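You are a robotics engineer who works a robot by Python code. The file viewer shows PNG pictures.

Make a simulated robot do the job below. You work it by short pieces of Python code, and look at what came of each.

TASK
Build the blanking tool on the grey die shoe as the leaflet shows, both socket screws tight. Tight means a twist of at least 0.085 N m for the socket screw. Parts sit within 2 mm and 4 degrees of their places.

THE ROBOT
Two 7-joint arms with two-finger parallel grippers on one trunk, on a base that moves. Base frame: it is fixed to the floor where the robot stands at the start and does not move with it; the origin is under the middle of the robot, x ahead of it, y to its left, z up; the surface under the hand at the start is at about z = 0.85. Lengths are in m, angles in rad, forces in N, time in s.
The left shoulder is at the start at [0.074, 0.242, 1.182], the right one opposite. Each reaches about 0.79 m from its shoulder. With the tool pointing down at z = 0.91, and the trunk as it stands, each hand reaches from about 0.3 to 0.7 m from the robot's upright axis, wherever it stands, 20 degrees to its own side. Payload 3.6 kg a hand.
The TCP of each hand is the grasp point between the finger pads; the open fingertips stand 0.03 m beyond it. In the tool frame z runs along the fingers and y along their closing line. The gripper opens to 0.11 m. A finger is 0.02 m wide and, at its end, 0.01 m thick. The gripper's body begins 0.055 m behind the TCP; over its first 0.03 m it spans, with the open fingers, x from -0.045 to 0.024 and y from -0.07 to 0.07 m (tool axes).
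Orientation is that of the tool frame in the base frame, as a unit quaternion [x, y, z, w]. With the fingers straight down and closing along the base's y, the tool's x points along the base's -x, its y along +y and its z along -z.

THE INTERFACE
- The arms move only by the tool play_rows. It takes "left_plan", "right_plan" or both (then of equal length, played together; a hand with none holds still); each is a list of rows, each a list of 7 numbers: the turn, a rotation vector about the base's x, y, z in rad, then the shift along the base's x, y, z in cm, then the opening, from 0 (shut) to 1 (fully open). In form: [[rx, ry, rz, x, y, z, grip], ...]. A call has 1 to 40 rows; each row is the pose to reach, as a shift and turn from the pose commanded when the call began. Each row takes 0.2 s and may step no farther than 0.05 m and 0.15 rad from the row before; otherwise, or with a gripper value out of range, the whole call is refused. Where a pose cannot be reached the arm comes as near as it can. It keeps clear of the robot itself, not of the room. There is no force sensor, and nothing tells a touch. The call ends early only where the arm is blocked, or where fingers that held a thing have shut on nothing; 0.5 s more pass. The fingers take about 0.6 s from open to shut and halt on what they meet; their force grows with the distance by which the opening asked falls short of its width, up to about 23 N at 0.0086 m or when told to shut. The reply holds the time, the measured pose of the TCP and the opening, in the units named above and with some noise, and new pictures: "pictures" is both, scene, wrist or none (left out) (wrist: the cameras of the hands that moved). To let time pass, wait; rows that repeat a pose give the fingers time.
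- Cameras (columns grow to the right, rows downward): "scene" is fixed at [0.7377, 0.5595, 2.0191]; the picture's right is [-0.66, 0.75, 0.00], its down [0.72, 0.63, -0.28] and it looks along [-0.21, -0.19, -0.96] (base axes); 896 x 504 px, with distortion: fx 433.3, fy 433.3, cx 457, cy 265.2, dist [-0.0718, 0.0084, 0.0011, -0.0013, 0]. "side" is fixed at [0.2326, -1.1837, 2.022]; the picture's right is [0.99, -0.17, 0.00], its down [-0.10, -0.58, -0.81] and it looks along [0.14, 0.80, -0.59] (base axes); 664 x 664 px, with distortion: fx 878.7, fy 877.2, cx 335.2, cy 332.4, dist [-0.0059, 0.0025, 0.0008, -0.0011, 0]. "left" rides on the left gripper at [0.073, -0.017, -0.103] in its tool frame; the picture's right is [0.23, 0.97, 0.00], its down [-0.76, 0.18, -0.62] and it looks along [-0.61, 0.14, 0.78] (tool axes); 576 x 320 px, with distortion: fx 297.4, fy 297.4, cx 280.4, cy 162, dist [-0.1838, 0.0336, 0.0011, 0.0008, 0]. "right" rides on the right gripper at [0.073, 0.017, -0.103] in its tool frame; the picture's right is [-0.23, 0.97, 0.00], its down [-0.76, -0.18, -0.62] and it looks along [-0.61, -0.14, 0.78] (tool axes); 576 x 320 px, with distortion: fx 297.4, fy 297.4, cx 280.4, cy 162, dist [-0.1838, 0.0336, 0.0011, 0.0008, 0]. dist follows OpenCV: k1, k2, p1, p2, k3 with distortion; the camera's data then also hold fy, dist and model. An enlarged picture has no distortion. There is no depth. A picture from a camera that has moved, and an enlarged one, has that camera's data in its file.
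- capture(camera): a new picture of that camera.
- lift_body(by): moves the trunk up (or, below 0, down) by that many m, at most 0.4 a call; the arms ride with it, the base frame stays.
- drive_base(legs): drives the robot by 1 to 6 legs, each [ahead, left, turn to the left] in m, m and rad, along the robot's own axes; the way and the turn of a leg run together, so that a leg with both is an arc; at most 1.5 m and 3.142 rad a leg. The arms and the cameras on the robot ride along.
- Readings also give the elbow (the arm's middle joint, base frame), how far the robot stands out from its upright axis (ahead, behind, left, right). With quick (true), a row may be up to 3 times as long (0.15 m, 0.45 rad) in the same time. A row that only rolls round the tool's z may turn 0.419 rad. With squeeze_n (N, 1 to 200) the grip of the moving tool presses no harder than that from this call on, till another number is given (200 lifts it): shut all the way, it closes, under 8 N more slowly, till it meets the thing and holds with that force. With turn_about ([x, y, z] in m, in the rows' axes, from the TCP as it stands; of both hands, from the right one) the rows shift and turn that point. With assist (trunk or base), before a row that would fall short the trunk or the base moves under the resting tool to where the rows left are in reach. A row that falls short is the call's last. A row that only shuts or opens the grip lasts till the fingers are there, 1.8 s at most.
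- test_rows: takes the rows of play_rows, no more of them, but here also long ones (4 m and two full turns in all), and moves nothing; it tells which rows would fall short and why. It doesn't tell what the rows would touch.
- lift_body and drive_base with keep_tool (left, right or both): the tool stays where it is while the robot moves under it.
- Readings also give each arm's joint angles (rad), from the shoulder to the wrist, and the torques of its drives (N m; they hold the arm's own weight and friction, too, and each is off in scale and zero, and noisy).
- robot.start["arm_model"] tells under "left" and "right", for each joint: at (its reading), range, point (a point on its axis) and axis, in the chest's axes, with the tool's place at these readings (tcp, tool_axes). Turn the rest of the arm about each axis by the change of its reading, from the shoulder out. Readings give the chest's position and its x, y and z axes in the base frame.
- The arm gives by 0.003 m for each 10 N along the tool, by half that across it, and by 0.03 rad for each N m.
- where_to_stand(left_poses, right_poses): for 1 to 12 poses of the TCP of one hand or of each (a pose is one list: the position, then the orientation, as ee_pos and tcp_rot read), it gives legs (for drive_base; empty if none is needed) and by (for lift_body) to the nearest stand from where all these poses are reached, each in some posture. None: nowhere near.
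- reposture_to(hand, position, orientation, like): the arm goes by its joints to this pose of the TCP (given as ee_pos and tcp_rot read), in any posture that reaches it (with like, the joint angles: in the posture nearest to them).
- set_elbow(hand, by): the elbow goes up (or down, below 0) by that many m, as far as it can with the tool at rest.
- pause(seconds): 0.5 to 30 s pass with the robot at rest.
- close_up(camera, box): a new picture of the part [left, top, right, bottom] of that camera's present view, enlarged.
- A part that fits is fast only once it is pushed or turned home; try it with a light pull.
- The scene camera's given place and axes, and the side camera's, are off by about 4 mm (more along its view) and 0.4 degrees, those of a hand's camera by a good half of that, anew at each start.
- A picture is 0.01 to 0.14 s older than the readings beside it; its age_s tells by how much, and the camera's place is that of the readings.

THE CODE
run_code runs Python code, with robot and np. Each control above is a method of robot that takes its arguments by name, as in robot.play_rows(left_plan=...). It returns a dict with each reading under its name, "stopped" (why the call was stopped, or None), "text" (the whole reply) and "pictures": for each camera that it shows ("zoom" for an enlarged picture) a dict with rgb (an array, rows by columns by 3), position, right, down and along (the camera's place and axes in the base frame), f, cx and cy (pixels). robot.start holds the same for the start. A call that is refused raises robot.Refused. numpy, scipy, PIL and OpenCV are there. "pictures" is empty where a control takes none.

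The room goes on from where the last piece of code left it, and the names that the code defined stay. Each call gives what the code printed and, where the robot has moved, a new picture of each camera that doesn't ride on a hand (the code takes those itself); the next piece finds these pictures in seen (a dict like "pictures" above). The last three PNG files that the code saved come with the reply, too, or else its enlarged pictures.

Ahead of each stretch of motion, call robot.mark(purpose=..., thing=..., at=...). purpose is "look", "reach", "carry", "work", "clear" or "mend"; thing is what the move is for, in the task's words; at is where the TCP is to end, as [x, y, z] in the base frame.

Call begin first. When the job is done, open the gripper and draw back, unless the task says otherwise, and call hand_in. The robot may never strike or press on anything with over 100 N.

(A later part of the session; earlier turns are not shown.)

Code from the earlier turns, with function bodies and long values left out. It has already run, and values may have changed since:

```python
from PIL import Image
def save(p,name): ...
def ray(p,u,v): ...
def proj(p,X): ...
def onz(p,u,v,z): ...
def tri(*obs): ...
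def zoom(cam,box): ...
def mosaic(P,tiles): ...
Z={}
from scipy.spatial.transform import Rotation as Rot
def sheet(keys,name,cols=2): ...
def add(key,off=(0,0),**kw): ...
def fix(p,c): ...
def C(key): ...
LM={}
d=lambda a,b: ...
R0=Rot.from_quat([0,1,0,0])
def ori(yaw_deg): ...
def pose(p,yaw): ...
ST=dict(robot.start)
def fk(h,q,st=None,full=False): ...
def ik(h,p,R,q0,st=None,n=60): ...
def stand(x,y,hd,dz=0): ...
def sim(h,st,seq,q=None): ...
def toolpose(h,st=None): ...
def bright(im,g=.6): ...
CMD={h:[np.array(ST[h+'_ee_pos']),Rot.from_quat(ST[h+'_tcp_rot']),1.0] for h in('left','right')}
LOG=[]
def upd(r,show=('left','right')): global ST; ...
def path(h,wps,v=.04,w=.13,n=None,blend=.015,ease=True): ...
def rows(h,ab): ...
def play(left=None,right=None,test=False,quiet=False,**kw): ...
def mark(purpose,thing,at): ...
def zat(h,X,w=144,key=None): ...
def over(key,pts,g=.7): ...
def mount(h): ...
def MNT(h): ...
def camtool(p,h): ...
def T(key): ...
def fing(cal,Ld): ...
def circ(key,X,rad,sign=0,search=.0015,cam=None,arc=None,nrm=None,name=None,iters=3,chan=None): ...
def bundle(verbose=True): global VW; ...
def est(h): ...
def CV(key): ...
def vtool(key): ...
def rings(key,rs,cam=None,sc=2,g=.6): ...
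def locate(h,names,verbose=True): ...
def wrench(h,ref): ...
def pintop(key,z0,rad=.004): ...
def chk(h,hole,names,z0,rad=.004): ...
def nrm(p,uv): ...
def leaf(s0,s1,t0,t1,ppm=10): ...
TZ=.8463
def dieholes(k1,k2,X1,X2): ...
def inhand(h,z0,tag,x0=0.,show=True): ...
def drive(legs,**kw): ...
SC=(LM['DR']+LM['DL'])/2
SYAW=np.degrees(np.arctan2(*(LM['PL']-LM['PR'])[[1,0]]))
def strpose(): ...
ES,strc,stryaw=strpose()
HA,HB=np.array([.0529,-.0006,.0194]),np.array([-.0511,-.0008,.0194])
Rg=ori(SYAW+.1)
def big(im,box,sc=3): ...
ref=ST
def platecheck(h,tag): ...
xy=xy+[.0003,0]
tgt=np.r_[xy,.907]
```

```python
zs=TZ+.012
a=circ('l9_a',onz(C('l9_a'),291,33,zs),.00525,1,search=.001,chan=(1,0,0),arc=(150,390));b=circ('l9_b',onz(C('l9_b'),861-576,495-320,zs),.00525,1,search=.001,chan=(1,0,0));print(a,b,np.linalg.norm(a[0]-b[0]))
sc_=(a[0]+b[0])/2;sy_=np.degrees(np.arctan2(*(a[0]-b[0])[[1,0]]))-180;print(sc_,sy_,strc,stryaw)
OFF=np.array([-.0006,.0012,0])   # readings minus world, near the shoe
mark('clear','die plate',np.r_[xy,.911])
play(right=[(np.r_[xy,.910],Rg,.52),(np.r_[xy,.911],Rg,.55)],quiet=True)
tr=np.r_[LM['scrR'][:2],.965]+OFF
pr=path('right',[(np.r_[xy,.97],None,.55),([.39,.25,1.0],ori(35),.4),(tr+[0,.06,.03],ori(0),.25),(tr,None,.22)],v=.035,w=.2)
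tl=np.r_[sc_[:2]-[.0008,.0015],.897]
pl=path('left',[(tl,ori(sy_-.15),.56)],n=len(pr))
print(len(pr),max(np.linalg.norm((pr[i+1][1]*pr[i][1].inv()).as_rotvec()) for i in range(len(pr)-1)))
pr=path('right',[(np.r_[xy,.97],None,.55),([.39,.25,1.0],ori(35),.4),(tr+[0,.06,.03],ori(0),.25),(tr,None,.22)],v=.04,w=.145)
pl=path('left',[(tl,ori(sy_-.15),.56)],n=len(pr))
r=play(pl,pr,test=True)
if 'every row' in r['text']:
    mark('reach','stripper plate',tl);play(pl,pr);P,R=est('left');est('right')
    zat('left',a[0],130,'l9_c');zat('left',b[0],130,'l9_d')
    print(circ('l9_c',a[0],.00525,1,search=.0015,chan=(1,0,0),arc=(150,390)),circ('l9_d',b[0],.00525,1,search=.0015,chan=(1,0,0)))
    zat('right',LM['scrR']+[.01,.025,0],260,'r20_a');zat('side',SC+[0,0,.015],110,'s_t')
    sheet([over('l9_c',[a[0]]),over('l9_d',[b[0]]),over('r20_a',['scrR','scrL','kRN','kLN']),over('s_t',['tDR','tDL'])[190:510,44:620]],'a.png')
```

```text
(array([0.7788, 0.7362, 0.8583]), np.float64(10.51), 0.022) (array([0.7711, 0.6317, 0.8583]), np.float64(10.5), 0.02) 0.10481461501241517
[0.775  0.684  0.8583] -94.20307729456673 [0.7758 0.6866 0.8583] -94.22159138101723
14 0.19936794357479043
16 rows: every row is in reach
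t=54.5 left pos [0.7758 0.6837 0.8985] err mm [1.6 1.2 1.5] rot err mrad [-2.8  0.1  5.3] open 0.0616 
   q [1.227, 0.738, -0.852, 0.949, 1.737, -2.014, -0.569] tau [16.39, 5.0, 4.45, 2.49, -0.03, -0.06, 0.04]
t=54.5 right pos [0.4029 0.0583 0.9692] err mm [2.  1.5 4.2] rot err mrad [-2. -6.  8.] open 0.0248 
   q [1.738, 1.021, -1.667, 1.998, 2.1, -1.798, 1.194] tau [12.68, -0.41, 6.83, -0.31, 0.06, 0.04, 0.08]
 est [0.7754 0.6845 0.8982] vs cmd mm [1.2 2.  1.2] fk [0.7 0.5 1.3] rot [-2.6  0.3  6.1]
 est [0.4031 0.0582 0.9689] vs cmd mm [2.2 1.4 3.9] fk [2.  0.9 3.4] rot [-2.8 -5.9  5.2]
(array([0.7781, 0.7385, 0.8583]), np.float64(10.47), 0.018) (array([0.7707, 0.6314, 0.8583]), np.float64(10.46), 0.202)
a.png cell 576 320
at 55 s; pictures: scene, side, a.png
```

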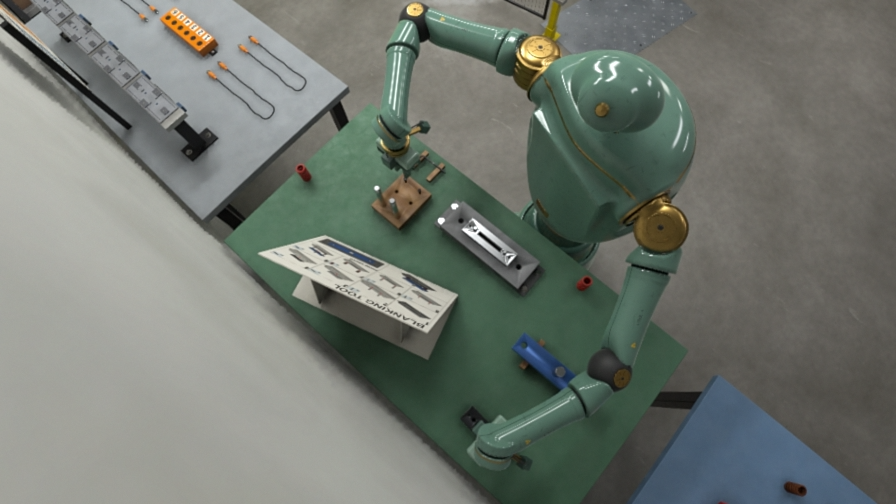

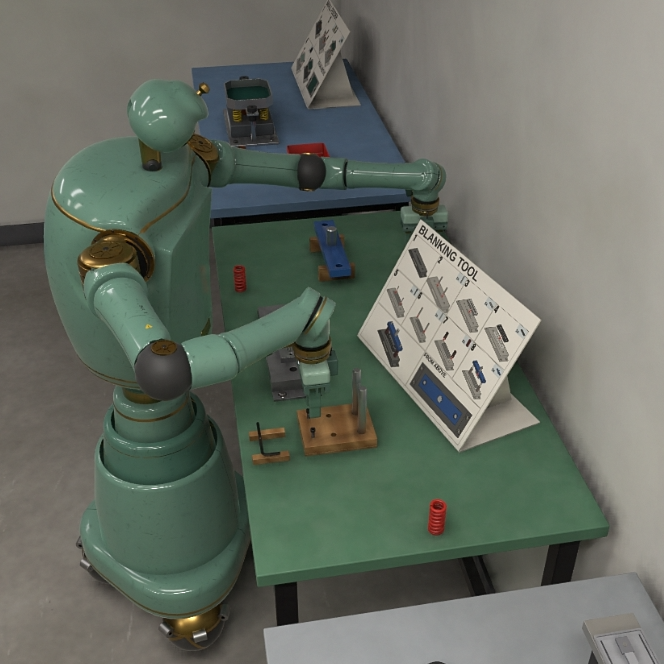

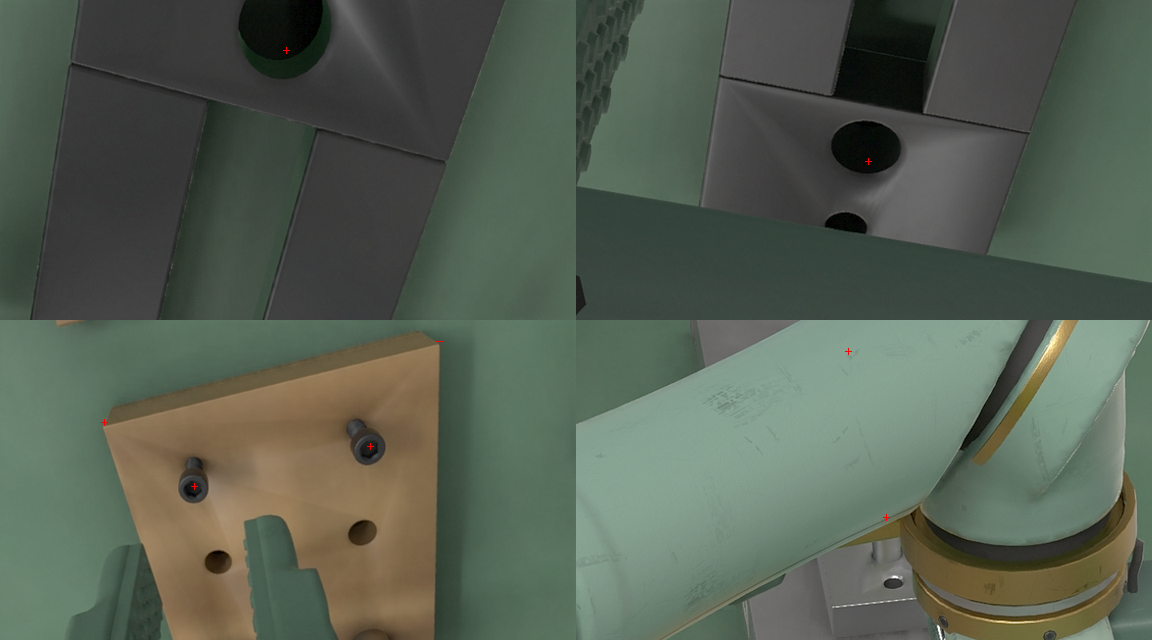

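```python
zs=.8594;zt=P[2]-zs
a=circ('l9_c',onz(T('l9_c'),284,32,zt),.00525,1,search=.001,chan=(1,0,0),cam=T('l9_c'));b=circ('l9_d',onz(T('l9_d'),866-576,146,zt),.00525,1,search=.001,chan=(1,0,0),cam=T('l9_d'));print(a,b)
c_=(a[0]+b[0])/2;dy=np.degrees(np.arctan2(*(a[0]-b[0])[[1,0]]));print(c_,dy)
Rl=Rot.from_euler('z',-dy,degrees=True)*CMD['left'][1]
tgt=np.r_[(CMD['left'][0]+R.apply(c_))[:2],.8775];mark('reach','stripper plate',tgt)
play(left=path('left',[(tgt,Rl,.54)],n=3)+[(tgt,Rl,0)]);P,R=est('left')
def inhand(h,z0,tag,chan=(1,0,0),sign=1):
    P,R=toolpose(h);k=h[0]+tag
    zat(h,P+R.apply([.052,0,z0]),130,k+'_a');zat(h,P+R.apply([-.047,0,z0]),110,k+'_b')
    for it in range(2):
        a=circ(k+'_a',[.052,0,z0],.00525,sign,search=.0018,cam=T(k+'_a'),chan=chan);b=circ(k+'_b',a[0]-[.104,0,0],.00525,sign,search=.0012,cam=T(k+'_b'),arc=(-85,85),chan=chan)
        print(a,b);z0=(z0+.105)*.104/np.linalg.norm(a[0]-b[0])-.105
    sheet([rings(k+'_a',[(a[0],.00525)],T(k+'_a'),1),rings(k+'_b',[(b[0],.00525)],T(k+'_b'),1)],'a.png')
    return a[0],b[0]
HA,HB=inhand('left',P[2]-zs,'21')
```

```text
(array([ 0.0535, -0.0005,  0.0388]), np.float64(10.44), 0.019) (array([-0.0502, -0.0009,  0.0388]), np.float64(10.38), 0.02)
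[ 0.0017 -0.0007  0.0388] 0.22416739040570477
t=56.4 left pos [0.7742 0.6846 0.8807] err mm [0.6 0.5 3.2] rot err mrad [-1.5 -1.4  2.1] open 0.0458 
   q [1.199, 0.728, -0.848, 0.925, 1.696, -1.958, -0.62] tau [14.98, 4.58, 4.03, 2.46, -0.08, 0.25, 0.07]
 est [0.7738 0.6853 0.8799] vs cmd mm [0.3 1.3 2.4] fk [1.  1.5 3.1] rot [-1.  -1.4  2.4]
(array([ 0.052 , -0.0003,  0.0205]), np.float64(10.38), 0.018) (array([-0.0515, -0.    ,  0.0205]), np.float64(10.58), 0.021)
(array([ 0.052 , -0.0003,  0.021 ]), np.float64(10.43), 0.018) (array([-0.052,  0.   ,  0.021]), np.float64(10.62), 0.021)
a.png cell 576 320
at 56 s; pictures: scene, side, a.png
```

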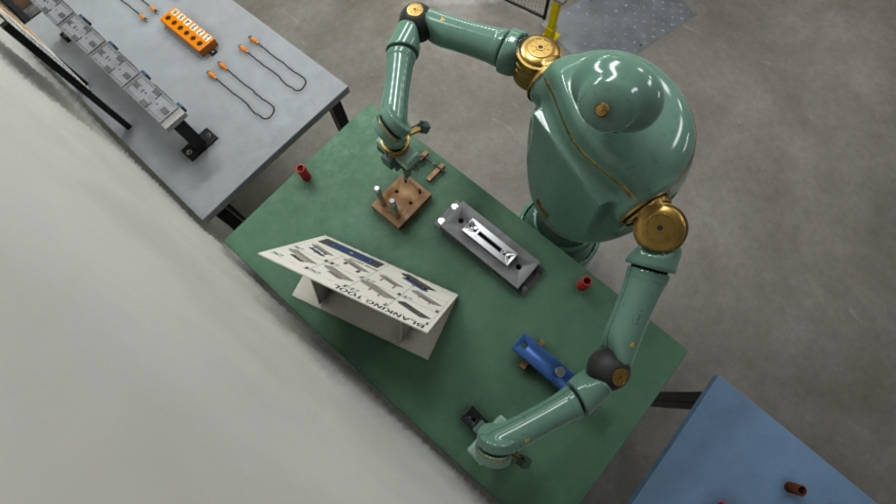

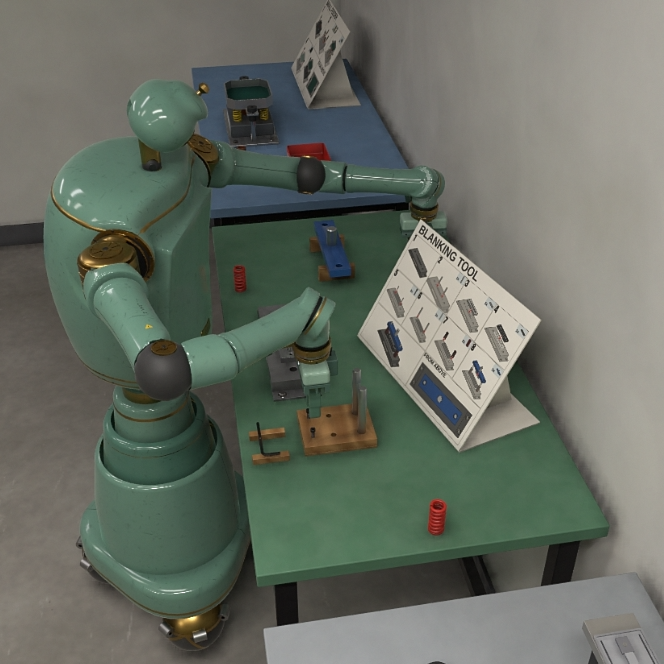

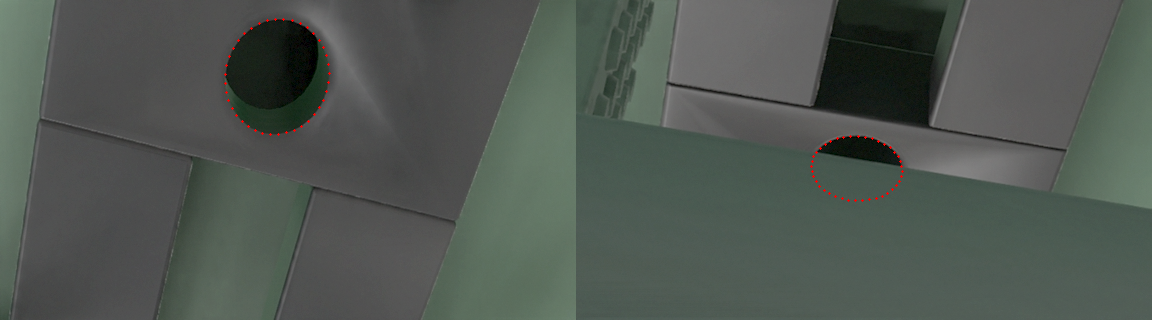

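```python
Rg=ori(SYAW-180-.15);p0=CMD['left'][0];tgt=np.r_[SC[:2],.947]+[-.001,0,0]
pl=path('left',[(p0+[0,0,.04],None,0),([.70,.65,1.01],None,0),([.48,.52,1.01],Rg,0),(tgt+[0,0,.03],None,0),(tgt,None,0)],v=.03)
print(ST['left_elbow'])
r=play(pl,test=True)
if 'every row' in r['text']:
    mark('carry','stripper plate',tgt);play(pl);P,R=est('left');print(ST['left_elbow'])
    platecheck('left','22');zat('scene',SC+[0,0,.04],150,'c_8');Image.fromarray(over('c_8',[P+R.apply(HA),P+R.apply(HB),'PL','PR'])).save('b.png')
```

```text
[0.4982, 0.7731, 1.0744]
23 rows: every row is in reach
t=61.5 left pos [0.3875 0.3645 0.9478] err mm [-1.4  1.1  0.8] rot err mrad [ 1.4 -1.4  1.1] open 0.0458 
   q [1.435, 0.267, -1.47, 2.114, 2.089, -2.15, 1.335] tau [14.07, -0.52, 7.48, 1.18, 0.1, -0.18, -0.03]
 est [0.3869 0.3639 0.9473] vs cmd mm [-2.   0.6  0.3] fk [-2.7  1.2  0.6] rot [ 0.9 -1.2  1.8]
[0.5145, 0.618, 1.0988]
at 61 s; pictures: scene, side, a.png, b.png
```

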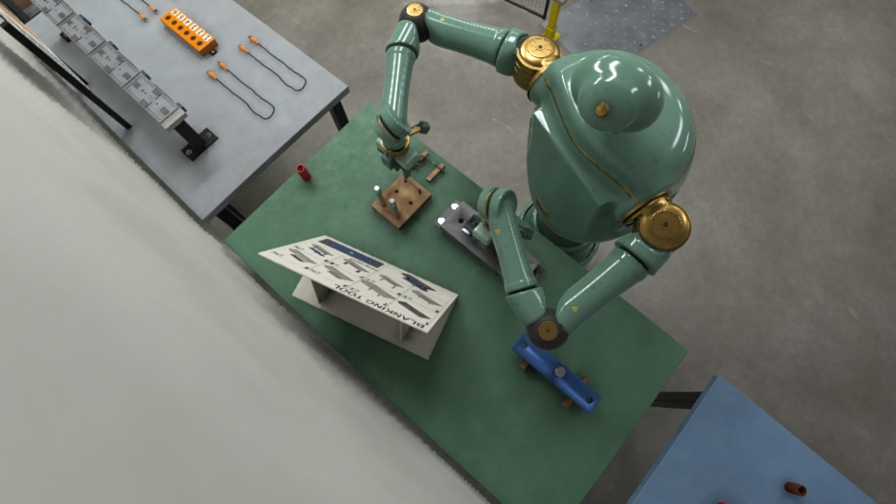

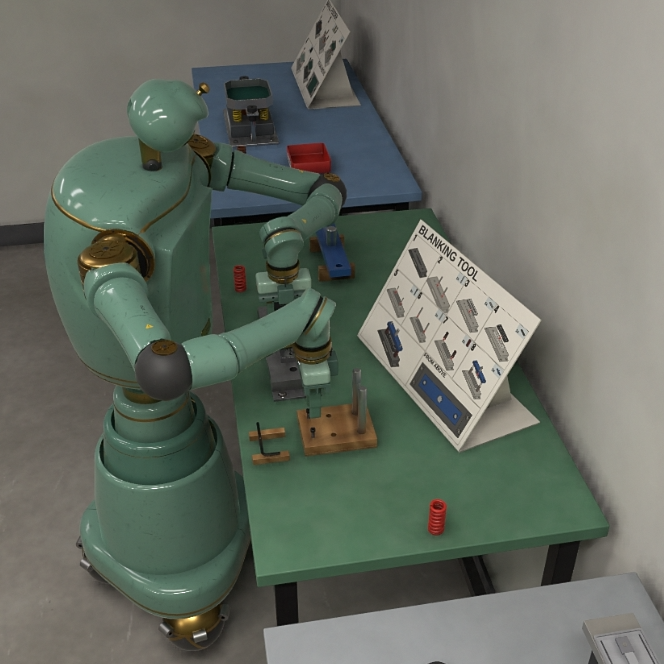

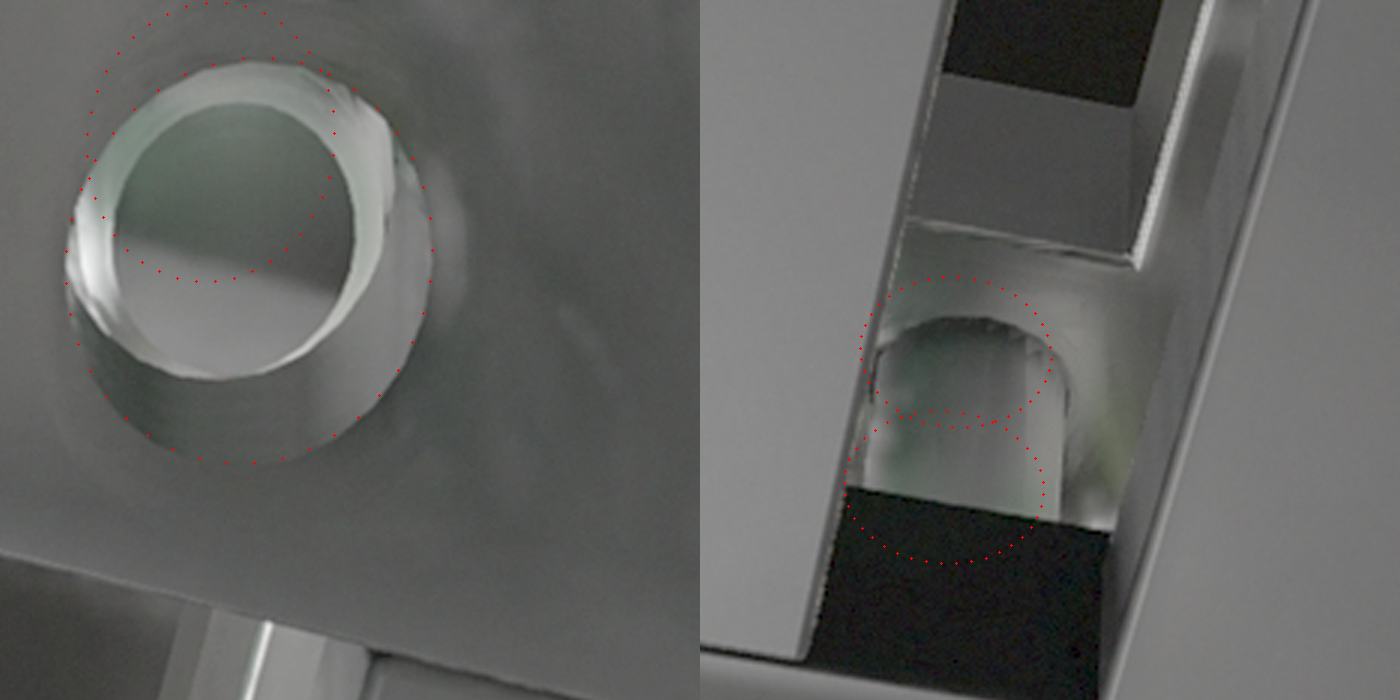

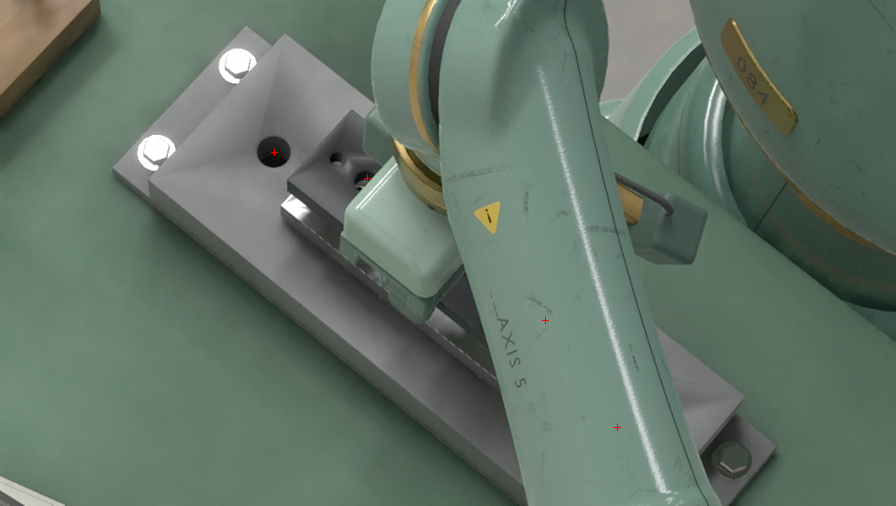

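```python
zt=ST['left_ee_pos'][2]-.9085
A=circ('l22_a',onz(T('l22_a'),261,79.7,zt),.004,1,search=.0004,cam=T('l22_a'));B=onz(T('l22_b'),(969-150)/3-.33,391/3-.33,zt+.016)
print(A,B,A[0]-HA,B-HB)
dl=R.apply(np.r_[(A[0]-HA)[0],((A[0]-HA)[1]+(B-HB)[1])/2,0]);print(dl)
ref=ST;xy=(CMD['left'][0]+dl)[:2];tgt=np.r_[xy,.943];mark('carry','stripper plate',tgt)
play(left=path('left',[(tgt,None,0)],n=2));P,R=est('left');platecheck('left','23')
print(circ('l23_a',np.r_[HA[:2],P[2]-.9085],.004,1,search=.001,cam=T('l23_a')))
```

```text
(array([0.0495, 0.0012, 0.0393]), np.float64(7.95), 0.019) [-0.0544  0.0012  0.0553] [-0.0025  0.0015  0.0183] [-0.0023  0.0012  0.0343]
[ 0.0013 -0.0025 -0.    ]
t=62.1 left pos [0.3889 0.3626 0.9428] err mm [-1.4  1.7 -0.2] rot err mrad [ 1.4 -1.4  1.1] open 0.0458 
   q [1.424, 0.265, -1.471, 2.1, 2.075, -2.15, 1.321] tau [14.31, -0.82, 7.51, 1.56, -0.02, -0.03, 0.03]
 est [0.3891 0.3627 0.943 ] vs cmd mm [-1.1  1.8 -0. ] fk [-1.8  1.6  0.7] rot [ 1.3 -1.1  1.6]
(array([ 0.0515, -0.0012,  0.0345]), np.float64(7.94), 0.022)
at 62 s; pictures: scene, side, a.png
```

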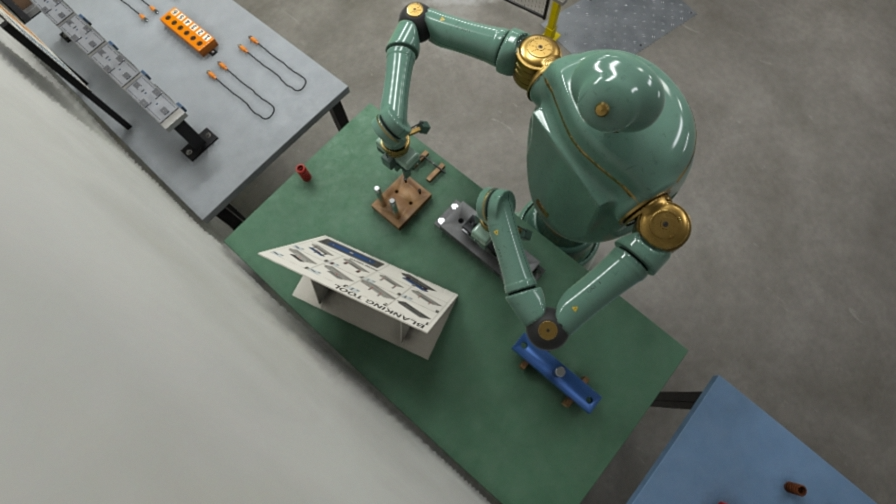

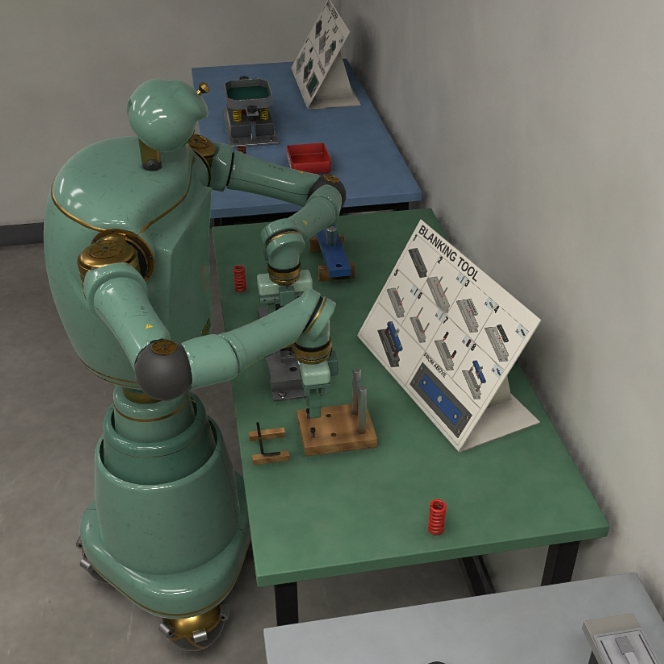

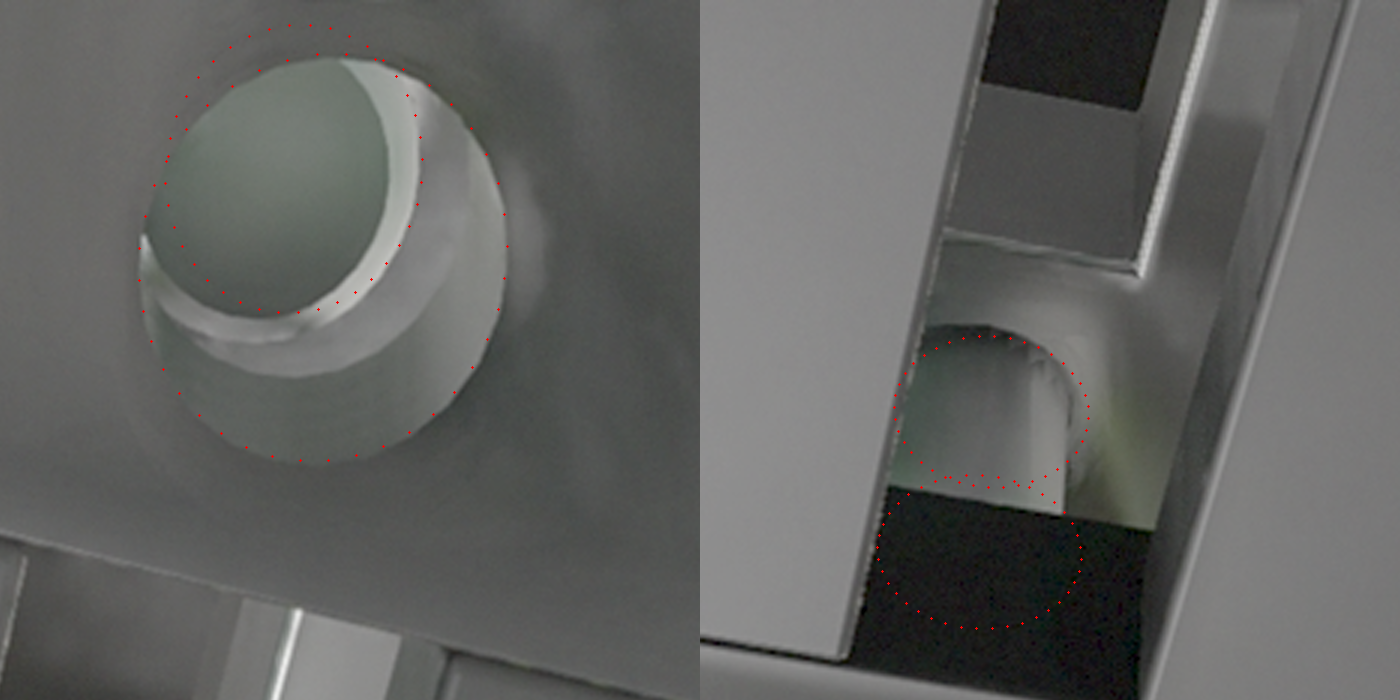

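```python
xy=xy+[-.0008,-.0004];tgt=np.r_[xy,.9225];mark('carry','stripper plate',tgt)
play(left=[(np.r_[xy,zz],Rg,0) for zz in(.9422,.940,.936)]);P,R=est('left');F=wrench('left',ref)
platecheck('left','24')
if P[2]<.9385:
    play(left=path('left',[(tgt,None,0)],n=4));P,R=est('left');F=wrench('left',ref);platecheck('left','24')
    save(robot.capture(camera='left')['pictures']['left'],'b.png')
```

```text
t=63.1 left pos [0.3878 0.3616 0.9363] err mm [-1.7  1.1  0.3] rot err mrad [ 4.2 -1.4 -0.3] open 0.0458 
   q [1.405, 0.265, -1.478, 2.094, 2.051, -2.145, 1.312] tau [14.84, -0.19, 7.32, 1.79, 0.0, -0.03, 0.02]
 est [0.3885 0.3621 0.9361] vs cmd mm [-1.   1.6  0.1] fk [-1.3  1.8  0.3] rot [ 3.4 -1.7  1.1]
 force exerted ~ [0.  0.2 1.3]
t=64.0 left pos [0.3894 0.3616 0.9256] err mm [-0.1  1.1  3.1] rot err mrad [ 1.4 -1.4  1.1] open 0.0458 
   q [1.377, 0.267, -1.487, 2.086, 2.012, -2.136, 1.297] tau [11.97, -0.34, 5.22, 1.4, 0.14, 0.02, 0.07]
 est [0.3886 0.3621 0.9255] vs cmd mm [-0.8  1.6  3. ] fk [-0.3  1.   4.9] rot [ 1.  -1.6  3.1]
 force exerted ~ [-1.1 -0.4 -7.3]
at 64 s; pictures: scene, side, a.png, b.png
```

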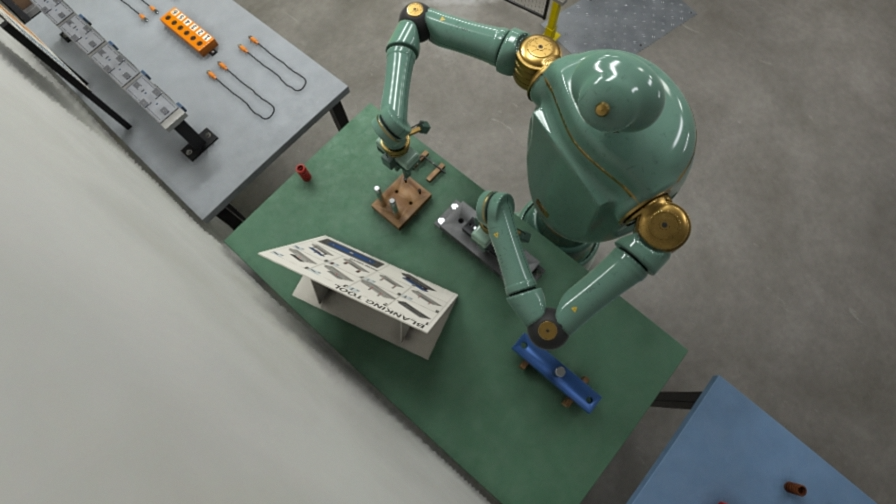

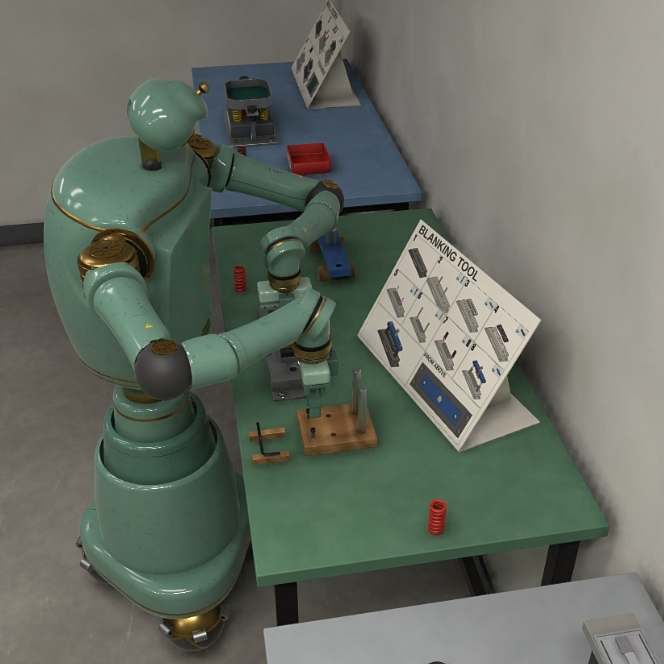

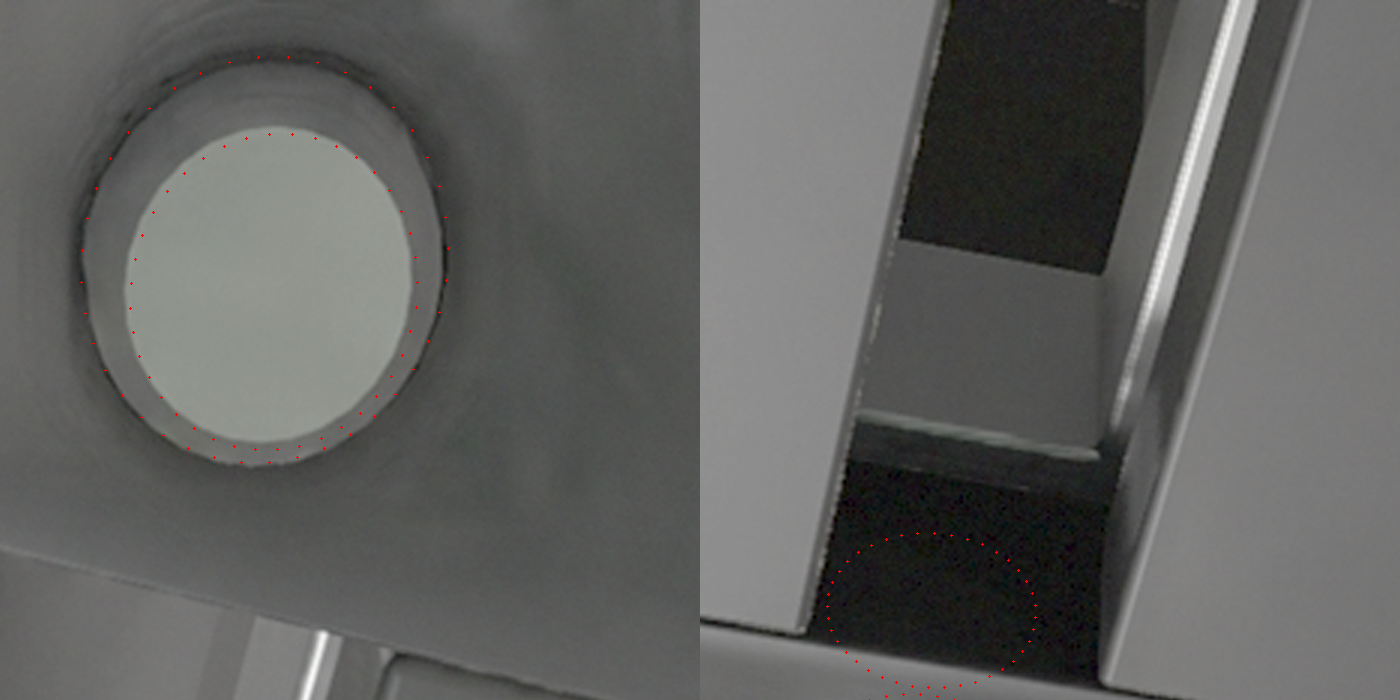

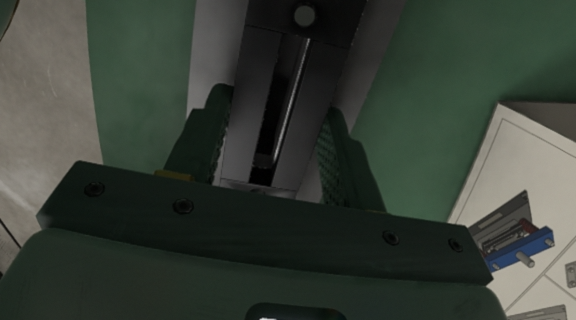

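```python
P,R=est('right');zt=P[2]-LM['scrR'][2]
zat('right',LM['scrR'],96,'r20_b');print(zt,onz(T('r20_a'),193.5,489-320,zt))
c_=onz(T('r20_a'),193.5,489-320,zt)-[0,-.0006,0]
sx=P+R.apply(c_);print('screw by readings',sx)
mark('clear','stripper plate',np.r_[xy,.925])
play(left=[(np.r_[xy,.924],Rg,.52),(np.r_[xy,.925],Rg,.55)],quiet=True)
pl=path('left',[(np.r_[xy,.98],None,.55),([.53,.66,1.04],None,.6)],v=.035)
tr=np.r_[sx[:2]-[.0008,.0013],.928]
pr=path('right',[(tr,None,.2)],n=len(pl))
mark('reach','socket screw',tr);play(pl,pr);P,R=est('right')
zat('right',LM['scrR'],96,'r21_a');zt=P[2]-LM['scrR'][2]
Image.fromarray(rings('r21_a',[([0,-.0006,zt],.005)],T('r21_a'))).save('a.png')
zat('scene',SC+[0,0,.02],150,'c_9');Image.fromarray(over('c_9',['tDR','tDL',LM['SR']+[0,0,.026],LM['SL']+[0,0,.026]])).save('b.png')
zat('side',LM['scrR'],70,'s_t');Image.fromarray(rings('s_t',[(LM['scrR'],.005),(LM['scrR']-[0,0,.006],.005),(LM['scrR']-[0,0,.0215],.003)],sc=1)).save('c.png')
```

```text
est [0.4029 0.0578 0.9689] vs cmd mm [2.  1.1 3.9] fk [2.3 0.6 5. ] rot [-2.6 -6.   4.1]
0.07791967175392545 [ 0.0013 -0.0027  0.0779]
screw by readings [0.402  0.0556 0.891 ]
t=68.2 left pos [0.5288 0.6626 1.0437] err mm [-1.2  2.6  3.7] rot err mrad [-1.4 -4.2  2.5] open 0.0668 
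   q [1.447, 1.363, -1.079, 2.26, 2.454, -2.22, 0.457] tau [8.17, 2.47, 5.81, -1.18, -0.08, -0.05, -0.01]
t=68.2 right pos [0.4011 0.0554 0.9301] err mm [-0.1  1.1  2.1] rot err mrad [ 0. -6.  6.] open 0.0219 
   q [1.641, 1.018, -1.676, 1.979, 1.981, -1.714, 1.148] tau [13.7, 0.57, 7.26, 0.44, 0.16, 0.01, 0.02]
 est [0.4017 0.0557 0.93  ] vs cmd mm [0.5 1.4 2. ] fk [0.3 1.6 1.4] rot [-1.2 -5.6  5. ]
at 68 s; pictures: scene, side, a.png, b.png, c.png
```

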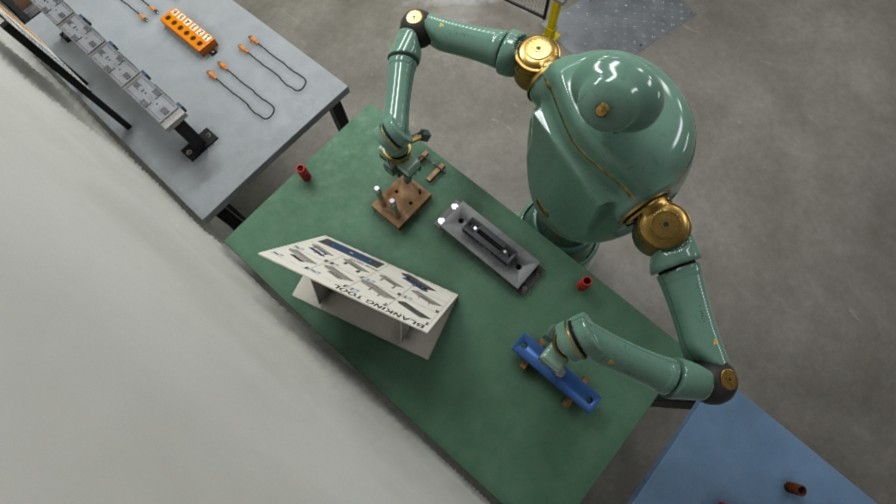

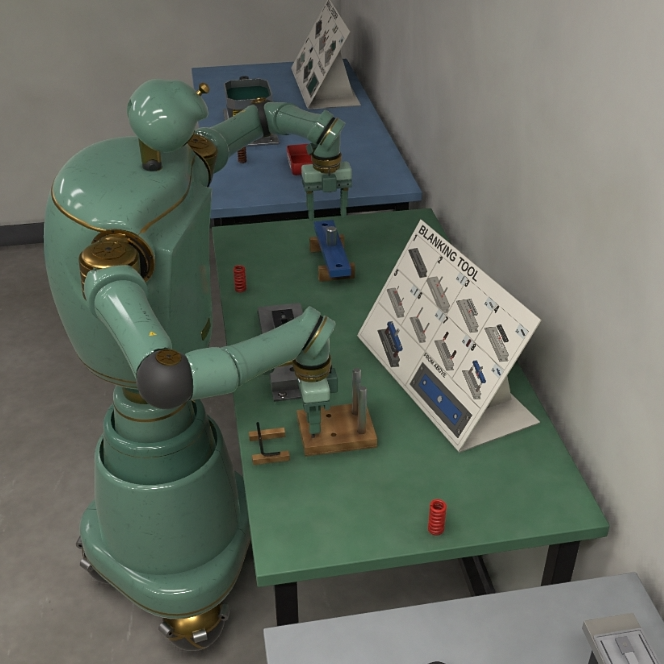

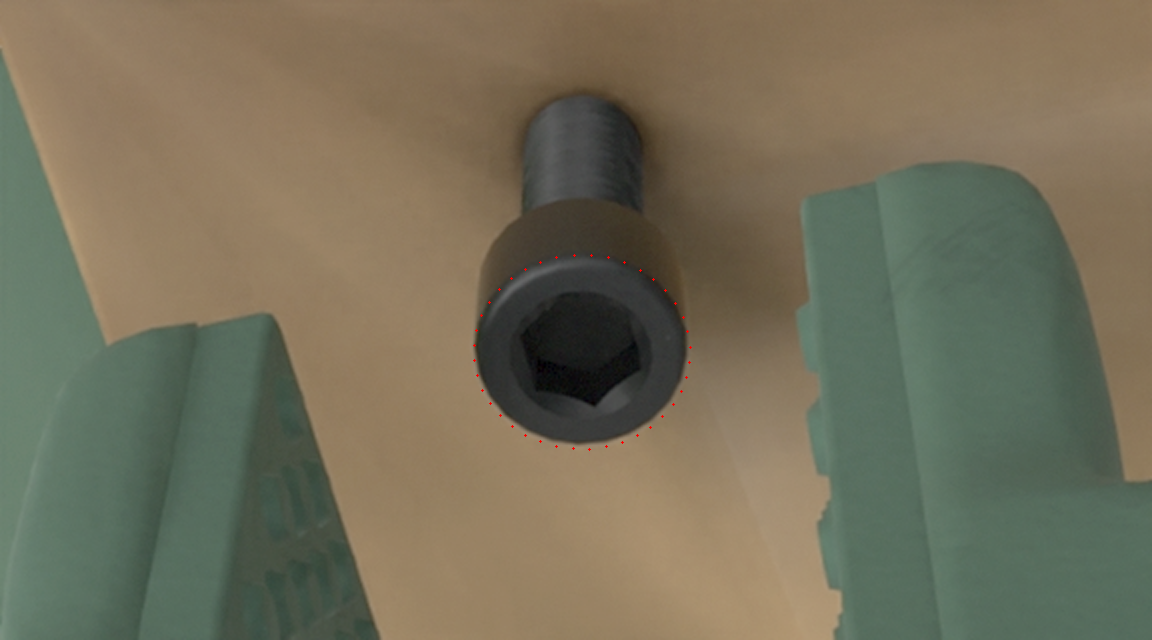

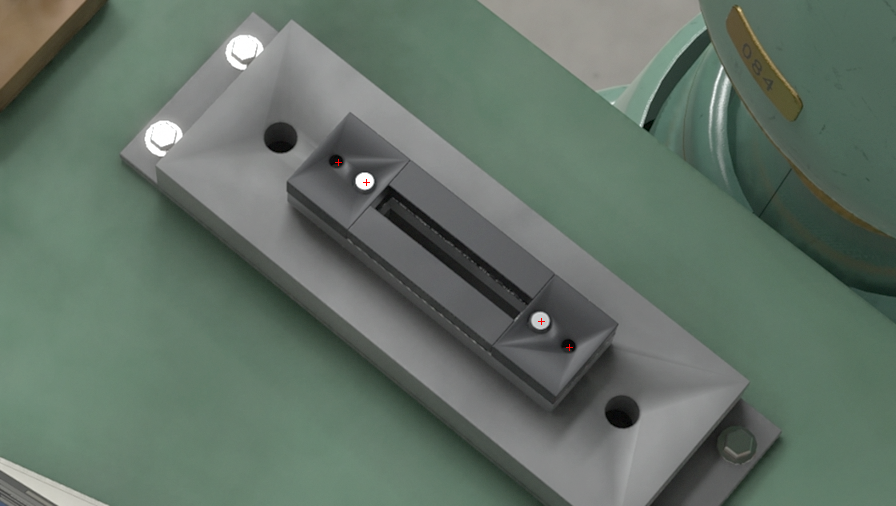

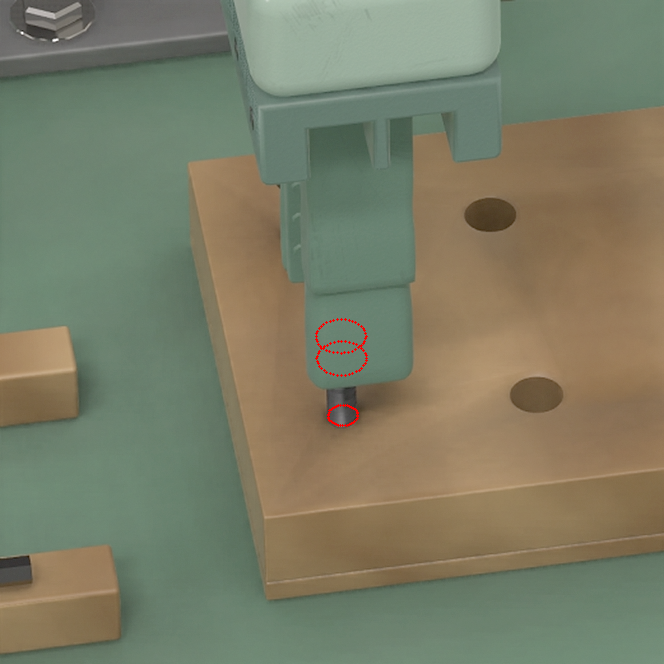

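```python
Rs=Rot.from_rotvec([.001,.004,0])*ori(0)
tgt=np.r_[CMD['right'][0][:2],.9137];mark('reach','socket screw',tgt)
play(right=path('right',[(tgt,Rs,.17)],n=3)+[(tgt,Rs,0)]);P,R=est('right')
zat('right',LM['scrR'],96,'r22_a');zh=P[2]-LM['scrR'][2];print(zh)
Image.fromarray(rings('r22_a',[([0,-.0006,zh],.005)],T('r22_a'))).save('a.png')
```

```text
t=69.5 right pos [0.4007 0.0545 0.9161] err mm [-0.5  0.2  2.4] rot err mrad [-9. -0.  4.] open 0.0084 
   q [1.611, 1.011, -1.682, 1.965, 1.946, -1.693, 1.14] tau [13.4, 0.29, 7.04, 0.43, 0.1, 0.02, 0.0]
 est [0.4008 0.0546 0.9154] vs cmd mm [-0.4  0.3  1.7] fk [-0.1  0.3  2.3] rot [-10.4   0.2   3.4]
0.024459497752262305
at 70 s; pictures: scene, side, a.png
```

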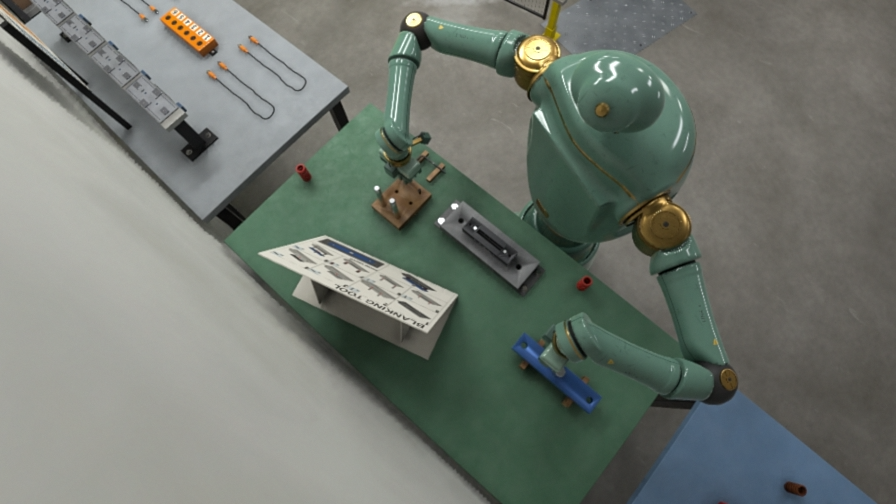

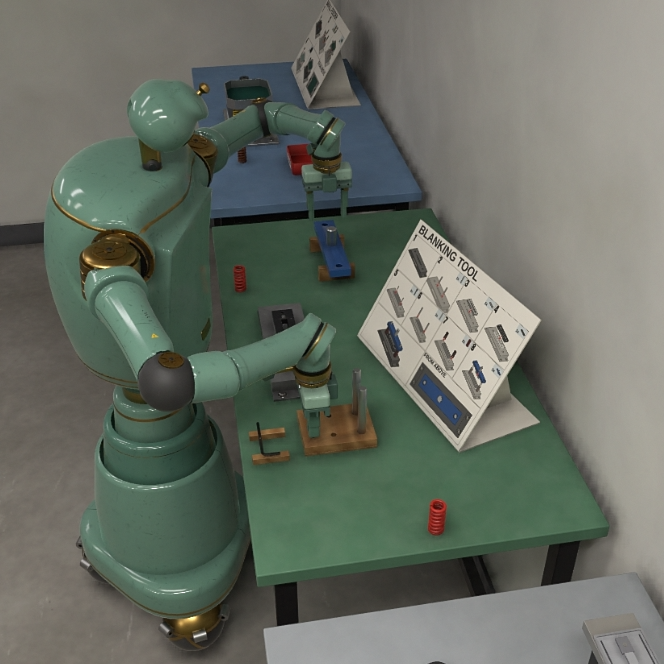

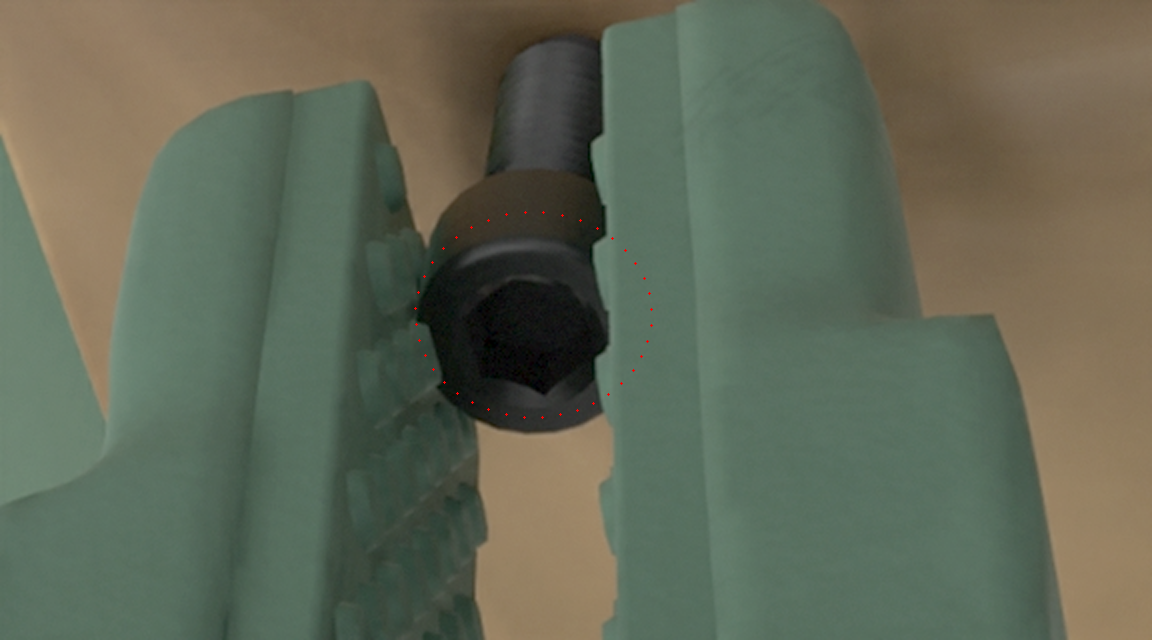

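```python
def ypath(h,yaw0,wps,tilt=None,**kw):
    """like path, with an unwrapped yaw in degrees for each waypoint"""
    k=.2;save_=CMD[h][1];base=save_*ori(yaw0).inv();CMD[h][1]=Rot.identity();ys=[]
    w=kw.pop('w',.14)
    ab=path(h,[(p,None if y is None else Rot.from_rotvec([0,0,np.radians(y-yaw0)*k]),g) for p,y,g in wps],w=w*k,**kw);CMD[h][1]=save_
    b=base.as_rotvec();e=b if tilt is None else np.array(tilt,float)
    return [(p,Rot.from_rotvec(b+(e-b)*(i+1)/len(ab))*ori(yaw0+np.degrees(r.as_rotvec()[2]/k)),g) for i,(p,r,g) in enumerate(ab)]
for n in('SR','SL'):
    X=np.r_[LM[n][:2],.945]
    ab=[(CMD['right'][0]+[0,0,.07],ori(0),0)]+[(X+[0,0,.04],ori(90),0),(X+[0,0,.04],ori(180),0),(X,ori(270),0)]+[(X,ori(y),0) for y in range(240,-91,-30)]
    play(right=ab,test=True)
```

```text
16 rows: right hand would fall short: row 5, 6, 7 (row 5: joint 3, 7 at its end (1 is at the shoulder); short by 0.001 m and 0.052 rad; another posture of the arm reaches the last pose; with assist the robot looks for a place from which the rows are in reach)
16 rows: right hand would fall short: row 5, 6, 7 (row 5: joint 2, 7 at its end (1 is at the shoulder); short by 0.002 m and 0.401 rad; another posture of the arm reaches the last pose; with assist the robot looks for a place from which the rows are in reach)
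at 70 s; pictures: scene, side
```

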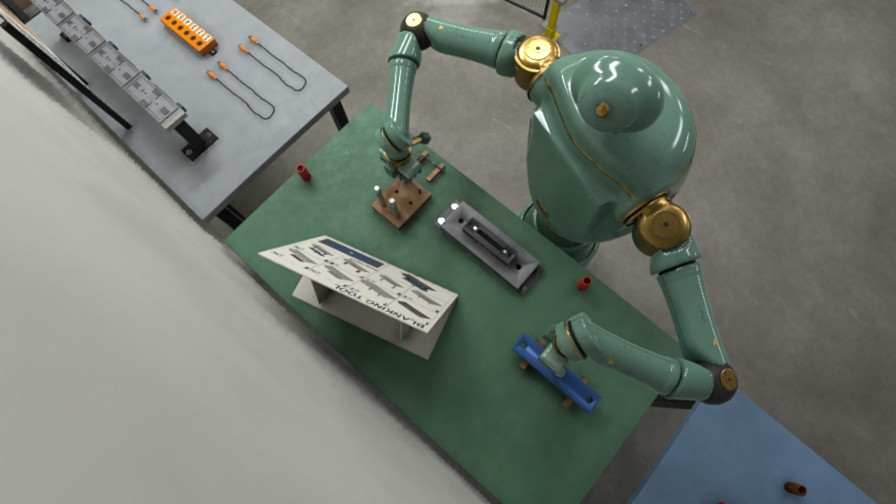

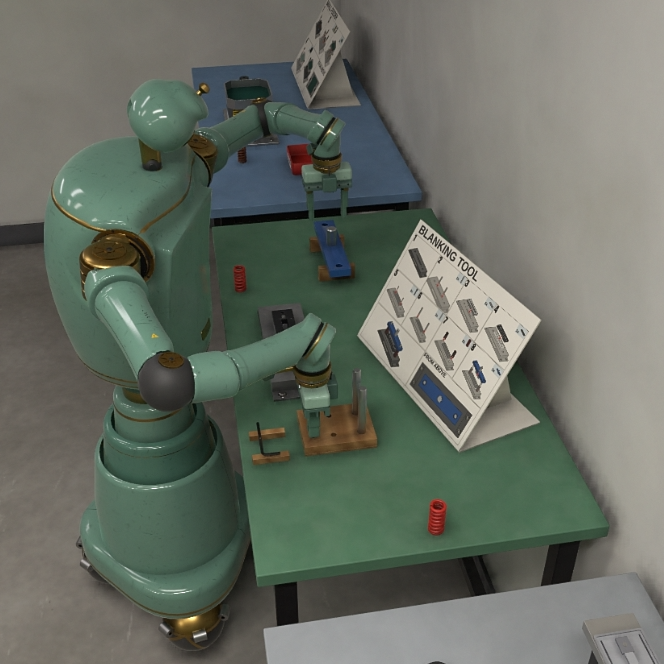

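```python
def rows(h,ab):
    P,R,_=CMD[h];out=[];prev=np.zeros(3)
    for p,r,g in ab:
        v=(r*R.inv()).as_rotvec();a=np.linalg.norm(v)
        if a>1e-6: v=min([v/a*(a+2*np.pi*k) for k in(-2,-1,0,1)],key=lambda x:np.linalg.norm(x-prev))
        prev=v;out.append([float(x) for x in np.r_[v,(np.array(p)-P)*100,g]])
    return out
CMD['right'][1]=CMD['right'][1]*(R0.inv()*Rot.from_rotvec([-.0017,-.0019,0])*R0)
for n in('SR','SL'):
    X=np.r_[LM[n][:2],.945]
    ab=[(CMD['right'][0]+[0,0,.07],ori(0),0)]+[(X+[0,0,.04],ori(90),0),(X+[0,0,.04],ori(170),0),(X,ori(270),0)]+[(X,ori(y),0) for y in range(240,-91,-30)]
    play(right=ab,test=True)
```

```text
16 rows: every row is in reach
16 rows: every row is in reach
at 70 s; pictures: scene, side
```

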